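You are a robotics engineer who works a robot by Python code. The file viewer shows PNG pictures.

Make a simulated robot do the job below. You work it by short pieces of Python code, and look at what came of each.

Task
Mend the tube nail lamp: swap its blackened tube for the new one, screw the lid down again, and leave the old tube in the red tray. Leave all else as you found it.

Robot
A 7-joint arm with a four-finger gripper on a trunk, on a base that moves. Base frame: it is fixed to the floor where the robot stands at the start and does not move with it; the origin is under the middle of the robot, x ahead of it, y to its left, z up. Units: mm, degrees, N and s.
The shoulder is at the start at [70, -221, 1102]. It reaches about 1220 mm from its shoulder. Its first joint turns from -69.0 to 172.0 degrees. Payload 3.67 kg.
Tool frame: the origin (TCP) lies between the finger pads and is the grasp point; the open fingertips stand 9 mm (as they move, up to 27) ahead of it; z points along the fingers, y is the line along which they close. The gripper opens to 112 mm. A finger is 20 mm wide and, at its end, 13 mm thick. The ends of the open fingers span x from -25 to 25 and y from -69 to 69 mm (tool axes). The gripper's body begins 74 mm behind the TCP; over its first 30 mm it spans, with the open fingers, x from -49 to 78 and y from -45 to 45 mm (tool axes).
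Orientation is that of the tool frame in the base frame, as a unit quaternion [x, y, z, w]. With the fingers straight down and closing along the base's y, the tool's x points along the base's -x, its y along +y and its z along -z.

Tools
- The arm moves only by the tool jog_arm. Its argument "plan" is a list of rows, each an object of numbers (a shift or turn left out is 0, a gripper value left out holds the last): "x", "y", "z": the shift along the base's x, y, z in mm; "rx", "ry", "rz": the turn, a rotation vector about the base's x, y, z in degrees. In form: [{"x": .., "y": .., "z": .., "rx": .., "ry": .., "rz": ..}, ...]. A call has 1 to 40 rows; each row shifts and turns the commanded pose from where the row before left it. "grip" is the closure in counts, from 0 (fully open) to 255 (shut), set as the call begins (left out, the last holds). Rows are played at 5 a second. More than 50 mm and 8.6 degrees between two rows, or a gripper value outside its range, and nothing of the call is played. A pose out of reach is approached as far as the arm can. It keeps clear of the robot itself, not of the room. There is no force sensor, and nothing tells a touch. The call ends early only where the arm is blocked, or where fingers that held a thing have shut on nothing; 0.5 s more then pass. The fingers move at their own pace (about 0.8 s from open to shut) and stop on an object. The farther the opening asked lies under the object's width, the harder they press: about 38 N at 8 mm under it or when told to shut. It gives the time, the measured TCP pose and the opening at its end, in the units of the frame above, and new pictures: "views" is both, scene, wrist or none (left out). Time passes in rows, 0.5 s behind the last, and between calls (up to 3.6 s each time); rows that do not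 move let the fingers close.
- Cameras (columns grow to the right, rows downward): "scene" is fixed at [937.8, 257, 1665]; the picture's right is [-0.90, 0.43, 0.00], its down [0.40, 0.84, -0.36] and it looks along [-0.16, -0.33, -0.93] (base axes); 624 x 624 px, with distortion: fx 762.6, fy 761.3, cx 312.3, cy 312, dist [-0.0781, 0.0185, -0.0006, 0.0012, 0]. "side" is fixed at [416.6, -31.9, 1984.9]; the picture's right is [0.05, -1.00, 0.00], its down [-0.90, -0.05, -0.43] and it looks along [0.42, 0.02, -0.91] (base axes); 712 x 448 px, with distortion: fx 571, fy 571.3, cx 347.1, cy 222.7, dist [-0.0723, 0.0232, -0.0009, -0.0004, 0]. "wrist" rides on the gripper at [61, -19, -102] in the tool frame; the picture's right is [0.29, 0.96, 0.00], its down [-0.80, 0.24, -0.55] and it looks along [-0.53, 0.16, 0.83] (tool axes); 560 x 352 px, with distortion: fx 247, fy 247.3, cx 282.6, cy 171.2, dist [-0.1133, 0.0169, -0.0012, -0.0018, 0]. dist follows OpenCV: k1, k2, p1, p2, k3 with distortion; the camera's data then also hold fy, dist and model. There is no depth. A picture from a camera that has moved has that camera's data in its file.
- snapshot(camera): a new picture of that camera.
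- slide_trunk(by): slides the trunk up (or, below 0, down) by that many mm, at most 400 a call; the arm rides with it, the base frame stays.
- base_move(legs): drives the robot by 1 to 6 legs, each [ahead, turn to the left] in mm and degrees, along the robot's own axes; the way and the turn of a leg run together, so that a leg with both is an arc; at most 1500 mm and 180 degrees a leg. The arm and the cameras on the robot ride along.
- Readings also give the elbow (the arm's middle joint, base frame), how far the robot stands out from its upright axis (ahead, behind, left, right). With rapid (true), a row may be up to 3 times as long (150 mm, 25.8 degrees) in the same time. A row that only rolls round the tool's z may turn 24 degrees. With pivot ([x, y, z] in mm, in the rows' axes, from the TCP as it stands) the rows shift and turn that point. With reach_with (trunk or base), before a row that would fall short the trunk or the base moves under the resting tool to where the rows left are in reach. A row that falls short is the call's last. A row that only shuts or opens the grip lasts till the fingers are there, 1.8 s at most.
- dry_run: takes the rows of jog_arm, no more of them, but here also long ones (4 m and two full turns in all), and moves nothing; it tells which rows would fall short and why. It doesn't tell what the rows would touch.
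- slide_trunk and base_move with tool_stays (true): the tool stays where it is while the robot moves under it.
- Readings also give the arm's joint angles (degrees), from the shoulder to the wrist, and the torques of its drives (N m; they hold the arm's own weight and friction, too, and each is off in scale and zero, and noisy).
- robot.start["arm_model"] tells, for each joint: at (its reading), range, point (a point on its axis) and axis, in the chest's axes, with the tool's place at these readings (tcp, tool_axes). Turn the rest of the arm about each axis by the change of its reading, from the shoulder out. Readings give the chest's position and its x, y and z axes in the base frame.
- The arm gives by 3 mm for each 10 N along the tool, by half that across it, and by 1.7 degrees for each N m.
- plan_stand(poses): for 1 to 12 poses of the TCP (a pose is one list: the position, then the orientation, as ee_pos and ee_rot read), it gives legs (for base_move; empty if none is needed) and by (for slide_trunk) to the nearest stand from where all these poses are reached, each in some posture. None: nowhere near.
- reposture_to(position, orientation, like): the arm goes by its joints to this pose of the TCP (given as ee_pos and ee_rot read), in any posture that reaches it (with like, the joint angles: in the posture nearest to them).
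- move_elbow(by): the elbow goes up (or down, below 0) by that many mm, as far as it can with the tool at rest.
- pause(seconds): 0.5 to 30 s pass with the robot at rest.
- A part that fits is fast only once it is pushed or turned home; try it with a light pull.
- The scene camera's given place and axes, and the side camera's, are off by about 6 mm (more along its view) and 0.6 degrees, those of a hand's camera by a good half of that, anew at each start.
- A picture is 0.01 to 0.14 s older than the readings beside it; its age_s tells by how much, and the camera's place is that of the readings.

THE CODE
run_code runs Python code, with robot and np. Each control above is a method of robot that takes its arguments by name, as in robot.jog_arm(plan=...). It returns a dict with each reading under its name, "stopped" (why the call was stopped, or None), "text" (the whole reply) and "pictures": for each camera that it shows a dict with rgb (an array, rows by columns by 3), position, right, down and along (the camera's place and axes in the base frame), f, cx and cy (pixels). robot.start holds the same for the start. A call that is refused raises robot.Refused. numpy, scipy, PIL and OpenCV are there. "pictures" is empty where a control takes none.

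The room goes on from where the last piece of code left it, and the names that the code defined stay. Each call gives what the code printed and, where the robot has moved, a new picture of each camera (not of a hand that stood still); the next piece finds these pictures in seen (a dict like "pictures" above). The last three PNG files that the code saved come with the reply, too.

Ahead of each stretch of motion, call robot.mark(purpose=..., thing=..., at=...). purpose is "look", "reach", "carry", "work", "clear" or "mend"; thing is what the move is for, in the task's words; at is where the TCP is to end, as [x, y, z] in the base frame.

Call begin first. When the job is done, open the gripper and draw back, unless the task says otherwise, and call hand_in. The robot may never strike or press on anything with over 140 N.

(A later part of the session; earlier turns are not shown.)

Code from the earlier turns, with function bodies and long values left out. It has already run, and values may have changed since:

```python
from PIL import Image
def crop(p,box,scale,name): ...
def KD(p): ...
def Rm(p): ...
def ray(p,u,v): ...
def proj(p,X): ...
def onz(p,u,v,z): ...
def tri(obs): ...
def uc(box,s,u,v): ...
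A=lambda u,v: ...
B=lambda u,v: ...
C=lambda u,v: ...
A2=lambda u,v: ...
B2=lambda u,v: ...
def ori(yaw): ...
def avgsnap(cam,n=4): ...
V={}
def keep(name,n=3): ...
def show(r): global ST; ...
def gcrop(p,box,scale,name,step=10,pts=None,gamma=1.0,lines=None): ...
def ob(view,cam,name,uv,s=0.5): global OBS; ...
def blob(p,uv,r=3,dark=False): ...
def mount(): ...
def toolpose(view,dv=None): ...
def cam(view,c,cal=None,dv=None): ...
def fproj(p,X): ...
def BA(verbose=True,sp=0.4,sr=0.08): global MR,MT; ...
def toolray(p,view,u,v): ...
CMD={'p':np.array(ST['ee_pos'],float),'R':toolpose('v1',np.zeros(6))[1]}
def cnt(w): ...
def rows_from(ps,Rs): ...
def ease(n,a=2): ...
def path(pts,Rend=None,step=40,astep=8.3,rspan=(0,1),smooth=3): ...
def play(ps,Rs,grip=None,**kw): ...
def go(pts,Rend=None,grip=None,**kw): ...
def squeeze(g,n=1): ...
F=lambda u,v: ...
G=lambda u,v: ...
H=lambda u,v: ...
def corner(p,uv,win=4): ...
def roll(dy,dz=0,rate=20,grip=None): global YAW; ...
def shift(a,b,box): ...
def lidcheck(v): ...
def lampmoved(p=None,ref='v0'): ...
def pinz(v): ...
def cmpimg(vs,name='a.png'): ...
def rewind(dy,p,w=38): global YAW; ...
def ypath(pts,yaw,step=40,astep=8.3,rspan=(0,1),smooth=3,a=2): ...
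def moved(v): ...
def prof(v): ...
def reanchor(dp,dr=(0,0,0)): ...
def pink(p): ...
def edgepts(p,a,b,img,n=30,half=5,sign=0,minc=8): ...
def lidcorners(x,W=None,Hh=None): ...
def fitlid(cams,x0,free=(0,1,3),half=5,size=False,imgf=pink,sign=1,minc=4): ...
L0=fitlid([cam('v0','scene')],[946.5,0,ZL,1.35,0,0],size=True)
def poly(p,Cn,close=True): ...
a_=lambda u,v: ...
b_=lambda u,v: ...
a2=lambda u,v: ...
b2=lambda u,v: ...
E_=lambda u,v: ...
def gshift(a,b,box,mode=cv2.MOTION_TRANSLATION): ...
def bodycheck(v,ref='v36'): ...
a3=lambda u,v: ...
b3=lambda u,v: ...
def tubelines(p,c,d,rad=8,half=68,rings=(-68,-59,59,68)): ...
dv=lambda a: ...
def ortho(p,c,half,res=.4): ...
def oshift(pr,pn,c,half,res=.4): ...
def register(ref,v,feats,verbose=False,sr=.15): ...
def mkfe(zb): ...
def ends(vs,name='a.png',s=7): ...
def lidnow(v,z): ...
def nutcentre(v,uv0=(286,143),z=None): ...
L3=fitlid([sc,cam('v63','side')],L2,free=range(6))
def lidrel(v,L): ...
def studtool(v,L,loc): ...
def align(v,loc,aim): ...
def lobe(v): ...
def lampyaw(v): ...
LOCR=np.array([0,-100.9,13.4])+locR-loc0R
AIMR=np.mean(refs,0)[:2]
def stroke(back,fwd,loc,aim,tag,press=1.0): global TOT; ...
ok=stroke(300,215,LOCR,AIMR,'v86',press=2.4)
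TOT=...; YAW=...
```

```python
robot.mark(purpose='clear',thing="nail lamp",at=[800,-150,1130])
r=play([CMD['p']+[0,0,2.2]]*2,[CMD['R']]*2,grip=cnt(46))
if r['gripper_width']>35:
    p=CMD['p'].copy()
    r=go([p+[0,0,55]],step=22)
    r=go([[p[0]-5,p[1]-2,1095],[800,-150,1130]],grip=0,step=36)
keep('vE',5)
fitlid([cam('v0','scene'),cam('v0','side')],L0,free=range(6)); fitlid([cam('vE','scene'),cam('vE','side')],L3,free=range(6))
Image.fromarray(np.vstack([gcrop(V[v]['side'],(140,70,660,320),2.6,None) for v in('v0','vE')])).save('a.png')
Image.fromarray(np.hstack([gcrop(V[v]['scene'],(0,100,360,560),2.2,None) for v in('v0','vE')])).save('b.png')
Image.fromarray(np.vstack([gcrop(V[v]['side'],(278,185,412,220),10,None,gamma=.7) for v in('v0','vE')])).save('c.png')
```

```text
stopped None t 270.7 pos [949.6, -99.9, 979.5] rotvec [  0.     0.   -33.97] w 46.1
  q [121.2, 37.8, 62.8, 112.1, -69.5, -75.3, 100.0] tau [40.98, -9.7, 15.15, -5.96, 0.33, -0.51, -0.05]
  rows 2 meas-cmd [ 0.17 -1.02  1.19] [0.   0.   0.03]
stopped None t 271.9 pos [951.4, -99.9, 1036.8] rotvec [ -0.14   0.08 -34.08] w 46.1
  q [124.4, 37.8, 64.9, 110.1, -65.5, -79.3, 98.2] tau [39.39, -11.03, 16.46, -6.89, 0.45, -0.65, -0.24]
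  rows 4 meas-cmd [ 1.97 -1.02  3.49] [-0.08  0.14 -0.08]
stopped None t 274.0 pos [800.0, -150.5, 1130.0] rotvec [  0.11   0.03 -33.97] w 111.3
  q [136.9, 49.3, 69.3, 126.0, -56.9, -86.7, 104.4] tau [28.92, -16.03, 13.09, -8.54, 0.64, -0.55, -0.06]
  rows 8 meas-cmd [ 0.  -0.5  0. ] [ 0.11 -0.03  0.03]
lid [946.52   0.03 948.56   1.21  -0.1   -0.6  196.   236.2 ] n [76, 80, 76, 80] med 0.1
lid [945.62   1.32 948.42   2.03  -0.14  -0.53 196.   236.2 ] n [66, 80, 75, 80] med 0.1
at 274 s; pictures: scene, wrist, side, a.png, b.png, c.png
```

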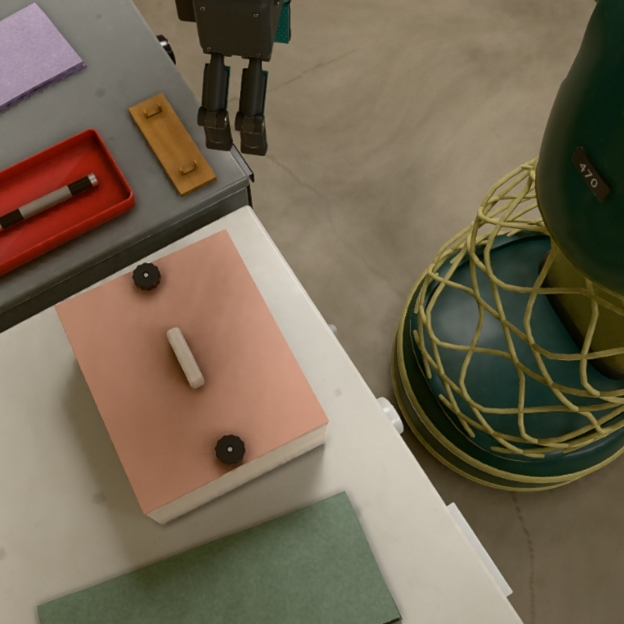

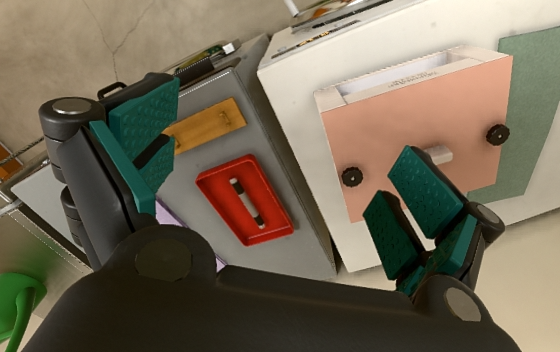

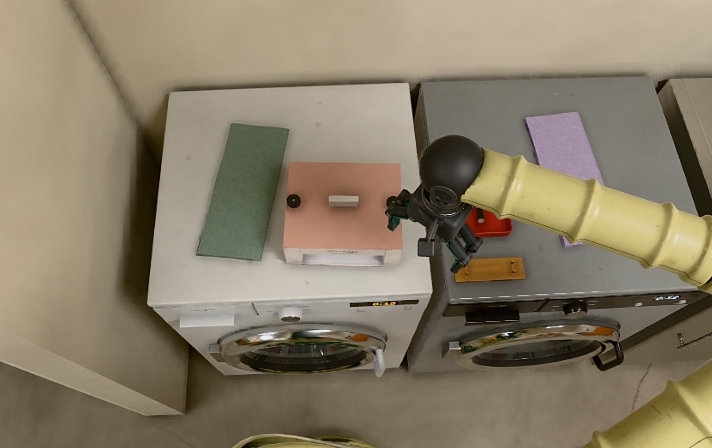

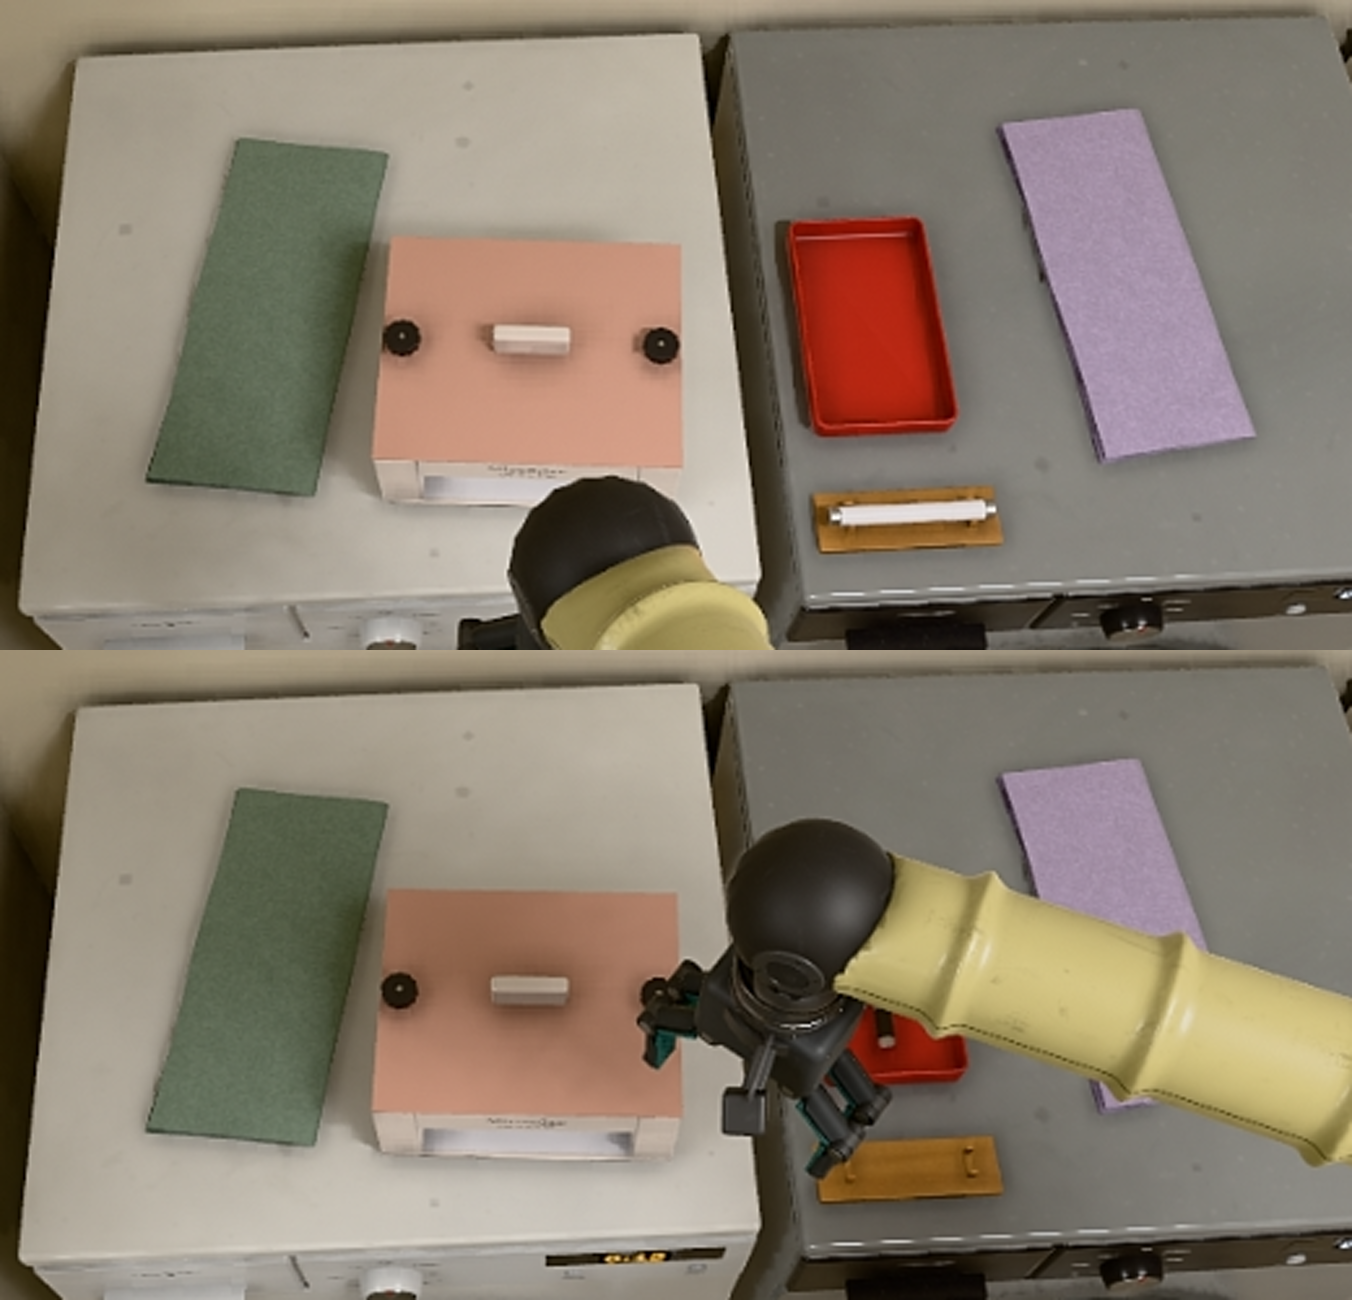

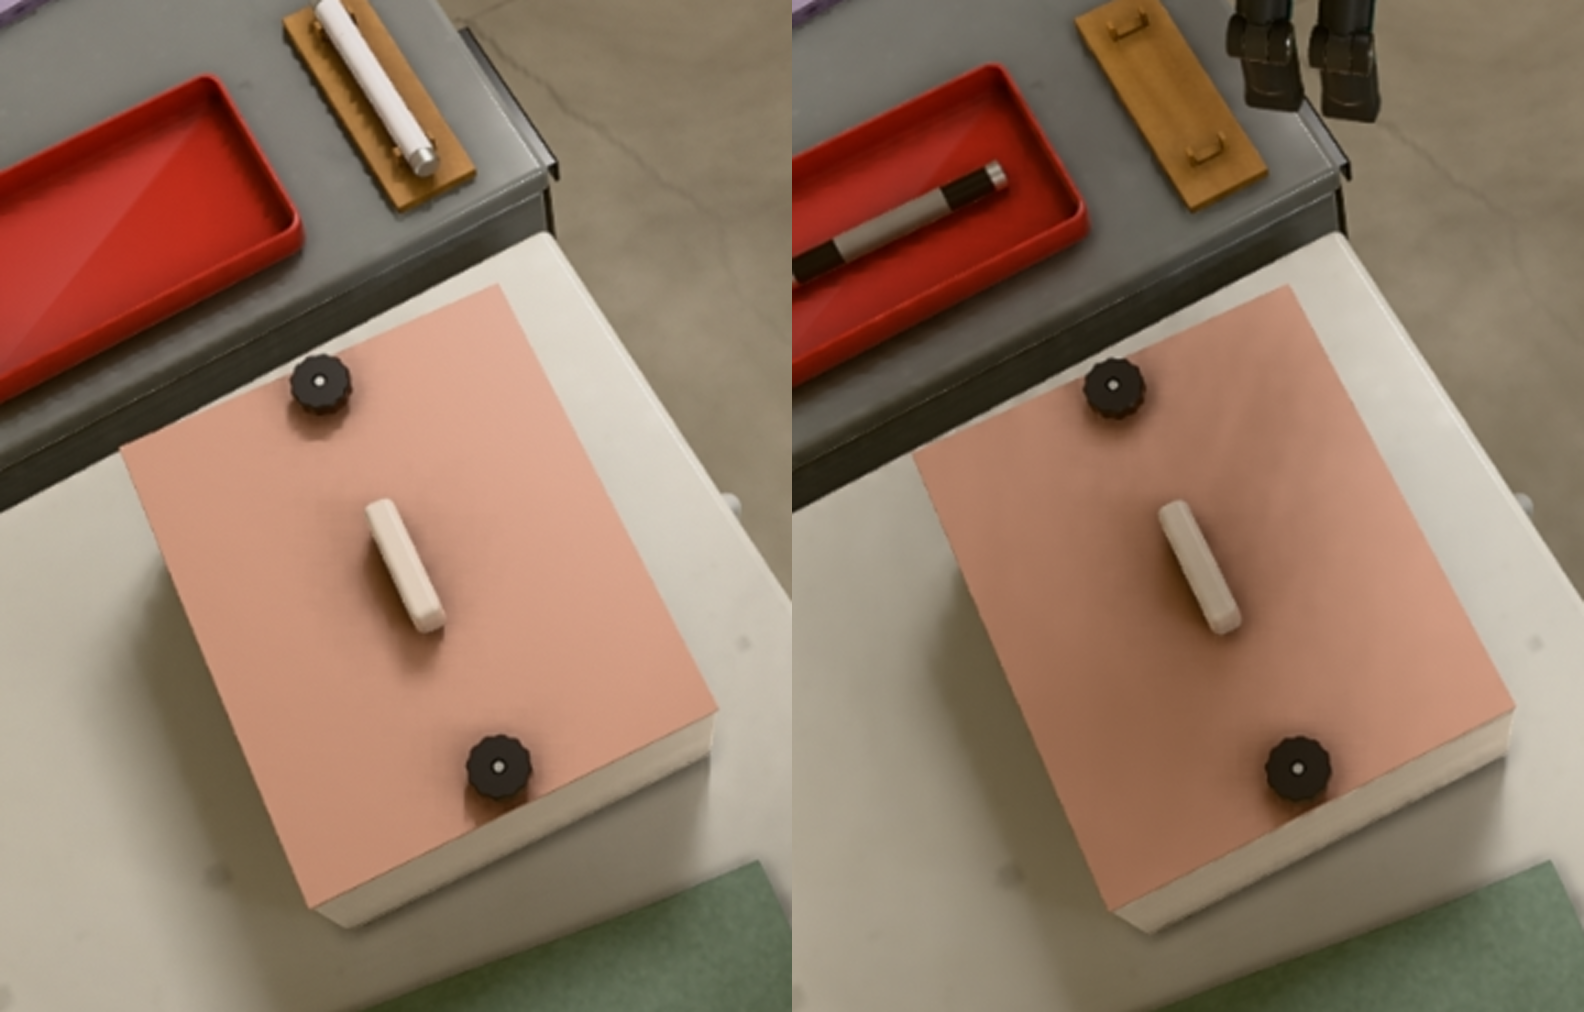

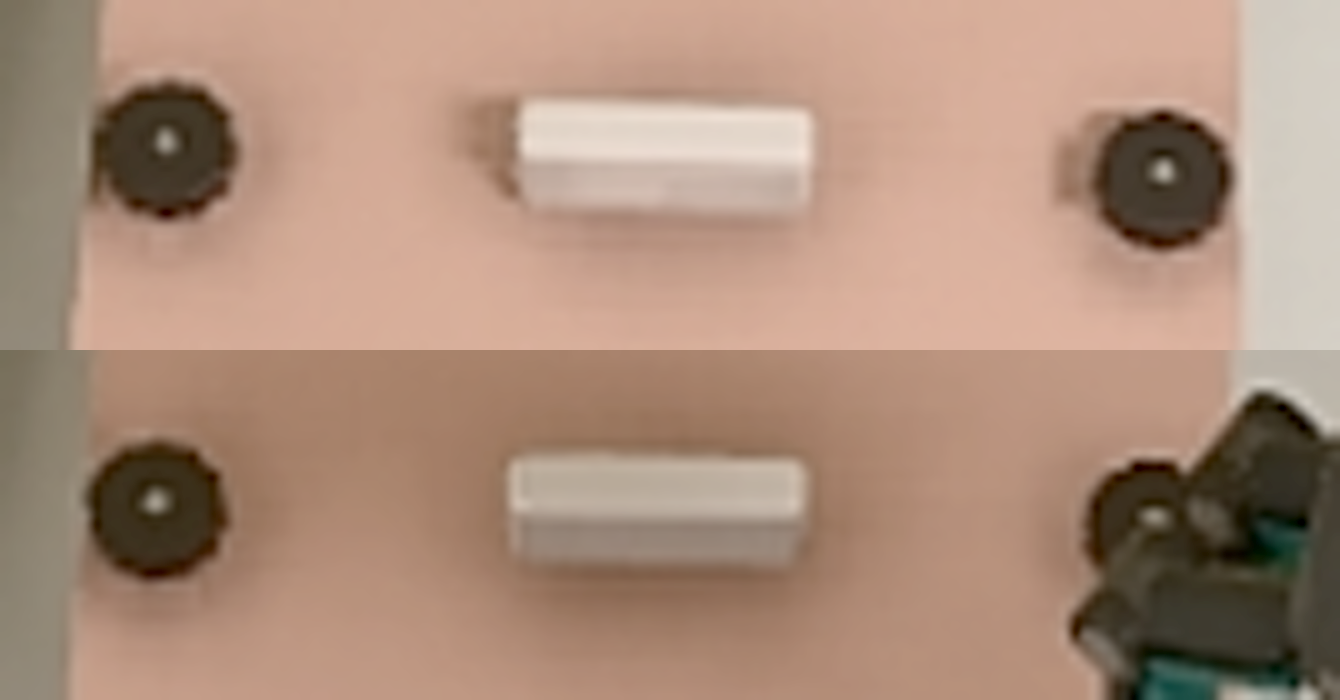

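Request:
hand_in()

```text
Handed in.
```

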